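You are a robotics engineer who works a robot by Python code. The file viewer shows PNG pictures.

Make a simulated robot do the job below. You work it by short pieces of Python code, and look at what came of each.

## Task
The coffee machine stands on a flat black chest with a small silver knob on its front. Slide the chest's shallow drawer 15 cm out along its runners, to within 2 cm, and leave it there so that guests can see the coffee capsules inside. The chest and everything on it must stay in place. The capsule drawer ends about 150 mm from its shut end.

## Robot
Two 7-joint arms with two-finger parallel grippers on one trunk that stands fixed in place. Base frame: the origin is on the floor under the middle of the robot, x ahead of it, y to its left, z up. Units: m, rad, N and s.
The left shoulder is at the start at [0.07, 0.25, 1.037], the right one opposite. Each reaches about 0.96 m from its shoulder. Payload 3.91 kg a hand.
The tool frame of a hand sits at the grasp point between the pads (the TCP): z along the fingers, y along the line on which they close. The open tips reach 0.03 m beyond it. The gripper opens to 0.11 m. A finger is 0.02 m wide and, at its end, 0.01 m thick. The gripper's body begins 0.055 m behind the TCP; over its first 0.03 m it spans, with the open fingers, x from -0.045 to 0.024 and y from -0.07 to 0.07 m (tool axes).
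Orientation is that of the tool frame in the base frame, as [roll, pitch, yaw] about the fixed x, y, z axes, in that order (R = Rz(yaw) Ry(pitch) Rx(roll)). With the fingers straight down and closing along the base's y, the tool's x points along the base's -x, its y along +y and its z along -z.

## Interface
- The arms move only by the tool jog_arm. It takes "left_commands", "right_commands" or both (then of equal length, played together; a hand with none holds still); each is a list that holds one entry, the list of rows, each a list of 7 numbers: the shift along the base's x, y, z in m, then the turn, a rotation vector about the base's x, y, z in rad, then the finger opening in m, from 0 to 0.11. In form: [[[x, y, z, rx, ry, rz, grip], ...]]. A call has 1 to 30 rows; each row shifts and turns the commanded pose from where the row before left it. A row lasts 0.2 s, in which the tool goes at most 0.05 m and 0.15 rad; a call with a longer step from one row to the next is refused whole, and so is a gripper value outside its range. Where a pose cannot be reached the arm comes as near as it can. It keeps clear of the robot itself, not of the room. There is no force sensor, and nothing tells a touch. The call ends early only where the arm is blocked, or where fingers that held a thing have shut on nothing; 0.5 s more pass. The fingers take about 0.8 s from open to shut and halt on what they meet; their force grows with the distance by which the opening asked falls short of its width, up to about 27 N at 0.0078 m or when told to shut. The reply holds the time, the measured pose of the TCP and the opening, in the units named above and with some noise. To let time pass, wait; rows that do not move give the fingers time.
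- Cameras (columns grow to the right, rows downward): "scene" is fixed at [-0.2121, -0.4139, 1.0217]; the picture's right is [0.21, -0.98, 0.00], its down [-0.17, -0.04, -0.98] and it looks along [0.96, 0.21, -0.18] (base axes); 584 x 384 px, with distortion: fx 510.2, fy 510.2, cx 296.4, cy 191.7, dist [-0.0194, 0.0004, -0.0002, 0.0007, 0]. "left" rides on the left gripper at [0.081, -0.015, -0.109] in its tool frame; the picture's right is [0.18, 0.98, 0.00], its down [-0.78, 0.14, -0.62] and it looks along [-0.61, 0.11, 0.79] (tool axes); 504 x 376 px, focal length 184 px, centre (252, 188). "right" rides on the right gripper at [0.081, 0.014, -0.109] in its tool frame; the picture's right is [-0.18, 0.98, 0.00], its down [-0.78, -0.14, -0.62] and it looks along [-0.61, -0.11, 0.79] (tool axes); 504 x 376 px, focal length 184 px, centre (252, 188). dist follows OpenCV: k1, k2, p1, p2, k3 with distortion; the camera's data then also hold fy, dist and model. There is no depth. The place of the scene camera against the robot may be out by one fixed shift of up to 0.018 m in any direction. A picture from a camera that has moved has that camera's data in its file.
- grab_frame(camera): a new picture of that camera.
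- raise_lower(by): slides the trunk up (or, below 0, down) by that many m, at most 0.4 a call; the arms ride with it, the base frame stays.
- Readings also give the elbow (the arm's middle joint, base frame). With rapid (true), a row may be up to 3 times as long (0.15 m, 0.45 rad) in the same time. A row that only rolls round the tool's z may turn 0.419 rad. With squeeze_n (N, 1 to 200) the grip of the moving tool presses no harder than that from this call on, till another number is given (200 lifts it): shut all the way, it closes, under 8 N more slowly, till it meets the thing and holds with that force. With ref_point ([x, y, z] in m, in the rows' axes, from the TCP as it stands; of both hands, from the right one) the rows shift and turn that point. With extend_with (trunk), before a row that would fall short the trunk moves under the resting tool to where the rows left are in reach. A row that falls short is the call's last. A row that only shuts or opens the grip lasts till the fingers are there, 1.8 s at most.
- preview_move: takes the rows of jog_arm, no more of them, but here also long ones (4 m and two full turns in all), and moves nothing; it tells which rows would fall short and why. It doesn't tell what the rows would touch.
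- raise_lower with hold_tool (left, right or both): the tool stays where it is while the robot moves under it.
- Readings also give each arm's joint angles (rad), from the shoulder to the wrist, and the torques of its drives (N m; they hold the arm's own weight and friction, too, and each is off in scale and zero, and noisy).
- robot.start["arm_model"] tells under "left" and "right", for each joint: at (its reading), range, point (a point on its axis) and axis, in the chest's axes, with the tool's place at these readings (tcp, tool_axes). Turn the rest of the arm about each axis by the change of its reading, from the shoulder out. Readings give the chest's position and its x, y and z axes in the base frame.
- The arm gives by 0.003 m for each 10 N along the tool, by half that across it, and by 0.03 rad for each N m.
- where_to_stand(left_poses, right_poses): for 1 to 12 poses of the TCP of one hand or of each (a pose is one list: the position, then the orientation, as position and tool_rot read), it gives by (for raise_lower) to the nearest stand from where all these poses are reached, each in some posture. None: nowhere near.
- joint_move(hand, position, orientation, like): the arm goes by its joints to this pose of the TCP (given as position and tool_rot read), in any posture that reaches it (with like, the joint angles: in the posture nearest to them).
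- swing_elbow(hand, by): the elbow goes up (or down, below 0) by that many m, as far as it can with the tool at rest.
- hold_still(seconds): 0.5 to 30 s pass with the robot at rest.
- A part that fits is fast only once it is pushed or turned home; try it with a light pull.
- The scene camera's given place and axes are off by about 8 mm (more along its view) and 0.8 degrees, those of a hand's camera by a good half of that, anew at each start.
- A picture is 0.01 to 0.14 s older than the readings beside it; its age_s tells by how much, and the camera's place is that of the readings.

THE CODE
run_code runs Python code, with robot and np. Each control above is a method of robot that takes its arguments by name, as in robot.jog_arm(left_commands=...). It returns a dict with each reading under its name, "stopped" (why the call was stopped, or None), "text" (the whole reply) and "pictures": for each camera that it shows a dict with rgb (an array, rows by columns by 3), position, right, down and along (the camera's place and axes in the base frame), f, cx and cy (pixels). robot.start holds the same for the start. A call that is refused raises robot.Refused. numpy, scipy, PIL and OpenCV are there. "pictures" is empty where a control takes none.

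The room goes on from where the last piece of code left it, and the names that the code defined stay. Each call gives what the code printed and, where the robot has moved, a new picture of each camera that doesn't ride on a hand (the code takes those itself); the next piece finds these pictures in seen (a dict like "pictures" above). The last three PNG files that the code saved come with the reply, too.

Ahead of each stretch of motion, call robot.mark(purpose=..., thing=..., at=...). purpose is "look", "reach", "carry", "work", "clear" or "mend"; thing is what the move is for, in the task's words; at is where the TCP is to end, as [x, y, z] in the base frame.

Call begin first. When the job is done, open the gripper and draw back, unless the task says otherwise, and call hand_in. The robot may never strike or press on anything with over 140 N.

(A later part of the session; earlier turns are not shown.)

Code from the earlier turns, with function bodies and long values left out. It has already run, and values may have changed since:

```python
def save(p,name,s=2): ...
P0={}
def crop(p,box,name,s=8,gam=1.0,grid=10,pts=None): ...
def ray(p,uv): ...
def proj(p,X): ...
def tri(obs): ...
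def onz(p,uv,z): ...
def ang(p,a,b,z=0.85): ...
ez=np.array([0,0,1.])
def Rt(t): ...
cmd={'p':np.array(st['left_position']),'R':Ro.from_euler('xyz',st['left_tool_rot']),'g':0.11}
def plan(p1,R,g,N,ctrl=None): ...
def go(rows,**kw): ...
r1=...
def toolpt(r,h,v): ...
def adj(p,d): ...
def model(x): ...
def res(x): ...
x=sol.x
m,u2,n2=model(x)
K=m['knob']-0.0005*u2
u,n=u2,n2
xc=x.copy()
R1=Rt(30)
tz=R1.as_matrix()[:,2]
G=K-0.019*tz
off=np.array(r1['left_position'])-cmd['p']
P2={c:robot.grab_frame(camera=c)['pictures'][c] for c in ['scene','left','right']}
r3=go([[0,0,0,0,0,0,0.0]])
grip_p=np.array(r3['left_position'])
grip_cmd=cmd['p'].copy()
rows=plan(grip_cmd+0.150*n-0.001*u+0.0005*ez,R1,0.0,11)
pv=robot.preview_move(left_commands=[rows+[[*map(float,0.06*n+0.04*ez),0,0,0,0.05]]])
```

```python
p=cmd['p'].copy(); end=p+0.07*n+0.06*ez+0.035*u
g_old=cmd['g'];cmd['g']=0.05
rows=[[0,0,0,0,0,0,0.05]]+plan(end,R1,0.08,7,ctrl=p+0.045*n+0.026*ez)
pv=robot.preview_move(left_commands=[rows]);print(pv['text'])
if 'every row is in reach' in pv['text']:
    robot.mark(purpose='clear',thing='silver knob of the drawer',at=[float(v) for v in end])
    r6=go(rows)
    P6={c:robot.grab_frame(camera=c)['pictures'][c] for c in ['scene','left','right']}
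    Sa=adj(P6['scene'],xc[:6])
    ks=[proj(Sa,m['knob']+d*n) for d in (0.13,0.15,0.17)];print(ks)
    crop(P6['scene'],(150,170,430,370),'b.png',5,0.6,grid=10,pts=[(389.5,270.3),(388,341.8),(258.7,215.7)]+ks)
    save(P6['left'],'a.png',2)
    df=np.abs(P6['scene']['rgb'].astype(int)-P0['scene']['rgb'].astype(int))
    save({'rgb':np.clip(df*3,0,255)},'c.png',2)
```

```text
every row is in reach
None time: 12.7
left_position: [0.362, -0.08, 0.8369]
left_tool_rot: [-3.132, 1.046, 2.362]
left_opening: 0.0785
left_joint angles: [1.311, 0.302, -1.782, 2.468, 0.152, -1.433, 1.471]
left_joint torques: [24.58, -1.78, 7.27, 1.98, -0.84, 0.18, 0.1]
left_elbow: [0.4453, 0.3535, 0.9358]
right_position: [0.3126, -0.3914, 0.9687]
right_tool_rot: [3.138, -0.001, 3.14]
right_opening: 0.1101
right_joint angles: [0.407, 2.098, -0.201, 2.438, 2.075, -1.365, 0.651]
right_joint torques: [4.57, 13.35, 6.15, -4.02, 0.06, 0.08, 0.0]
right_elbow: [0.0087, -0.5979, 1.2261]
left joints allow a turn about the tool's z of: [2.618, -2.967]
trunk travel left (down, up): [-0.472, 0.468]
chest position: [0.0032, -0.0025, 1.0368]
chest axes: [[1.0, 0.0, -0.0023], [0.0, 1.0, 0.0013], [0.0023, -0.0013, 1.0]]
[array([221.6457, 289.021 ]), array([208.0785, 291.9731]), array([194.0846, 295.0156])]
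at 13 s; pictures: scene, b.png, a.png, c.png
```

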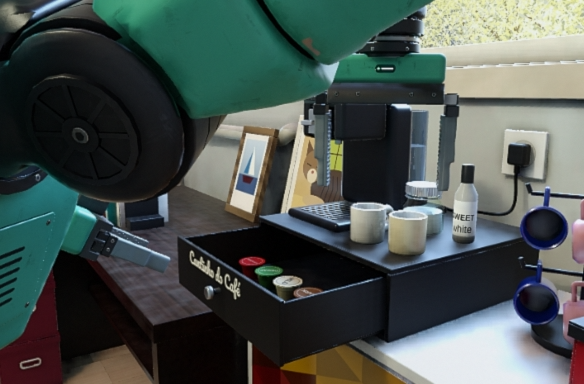

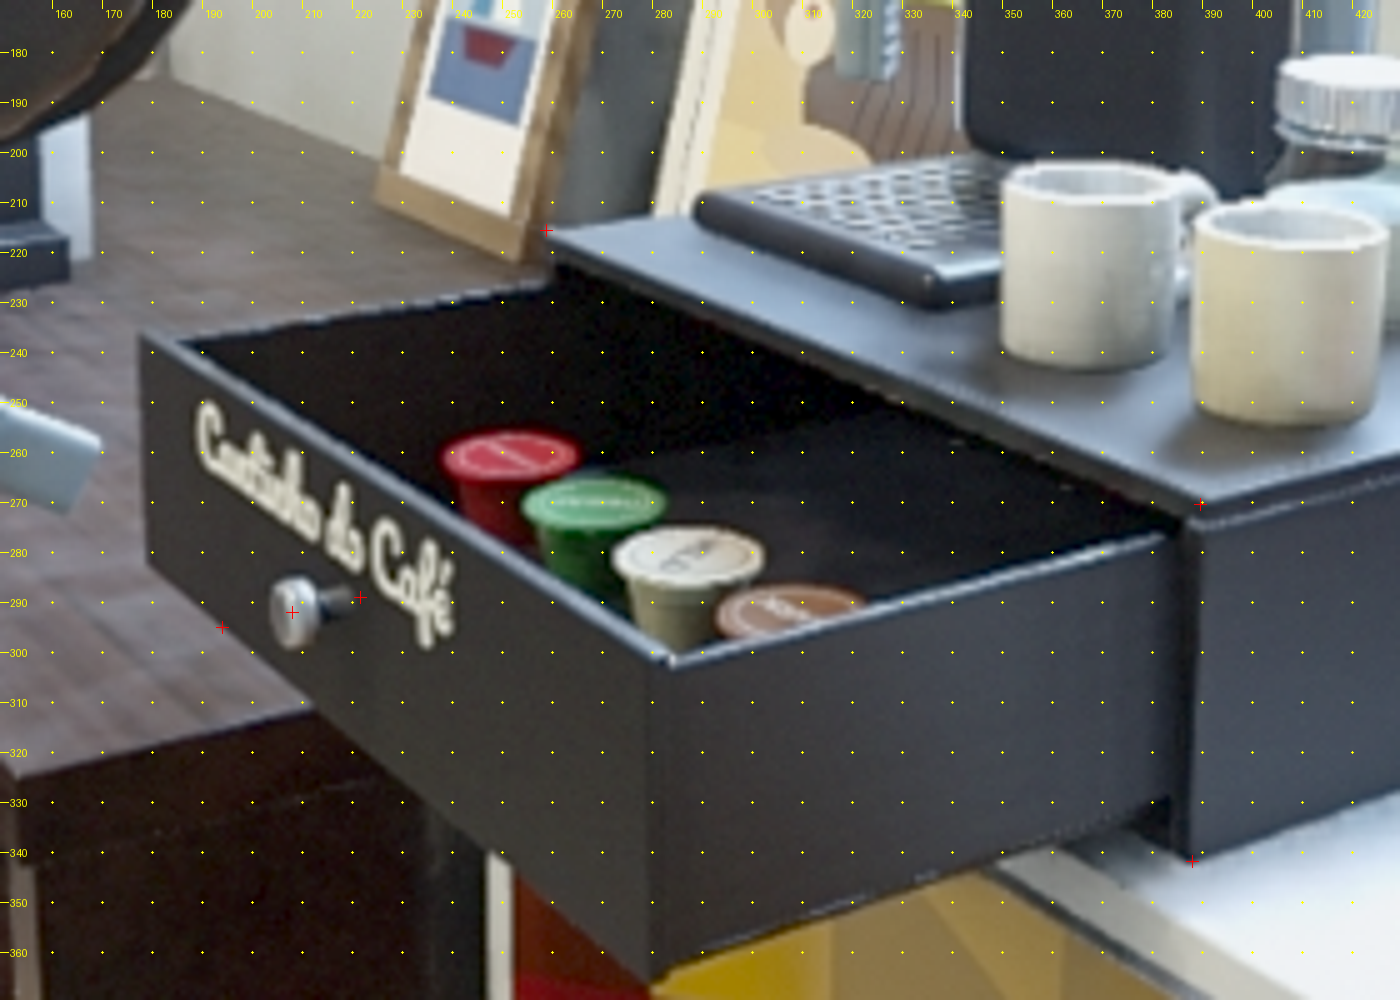

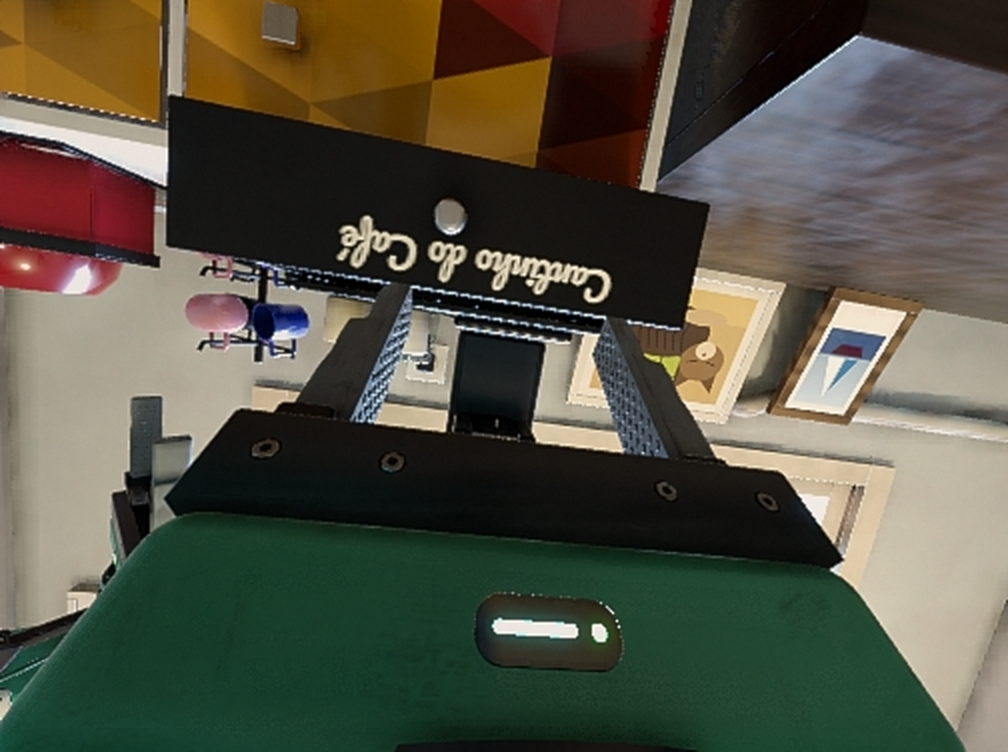

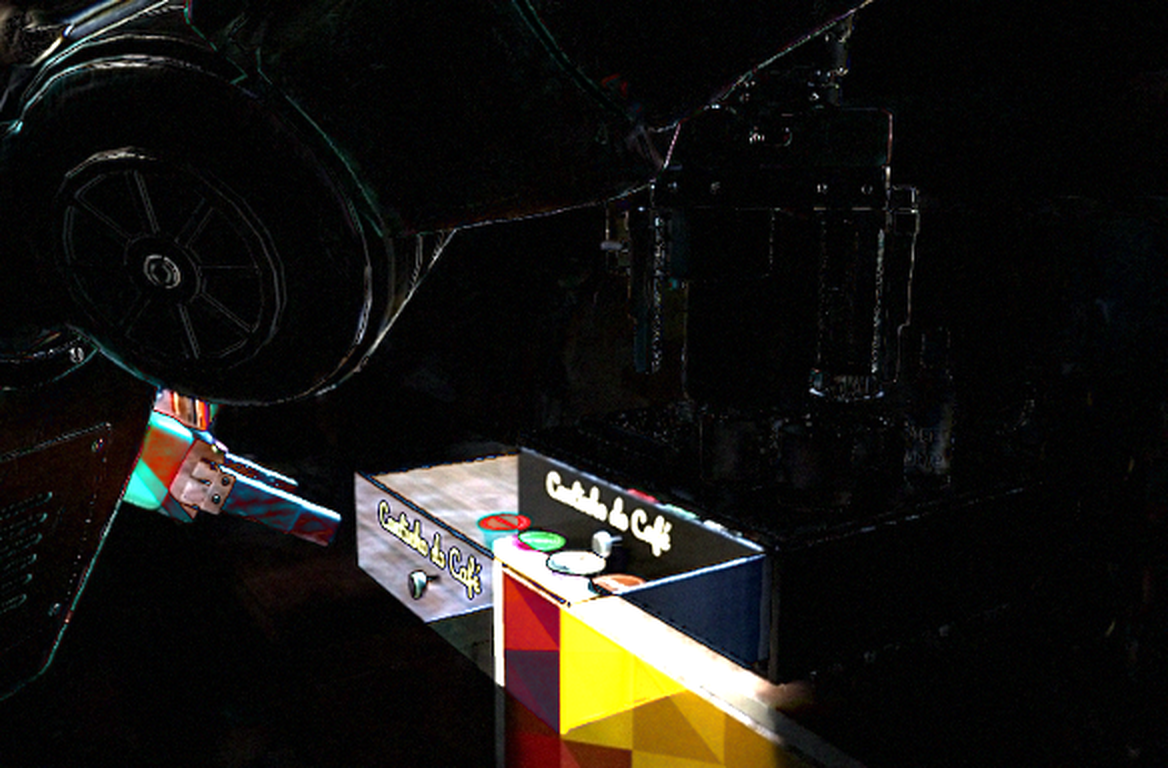

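Request:
hand_in()

```text
Handed in.
```

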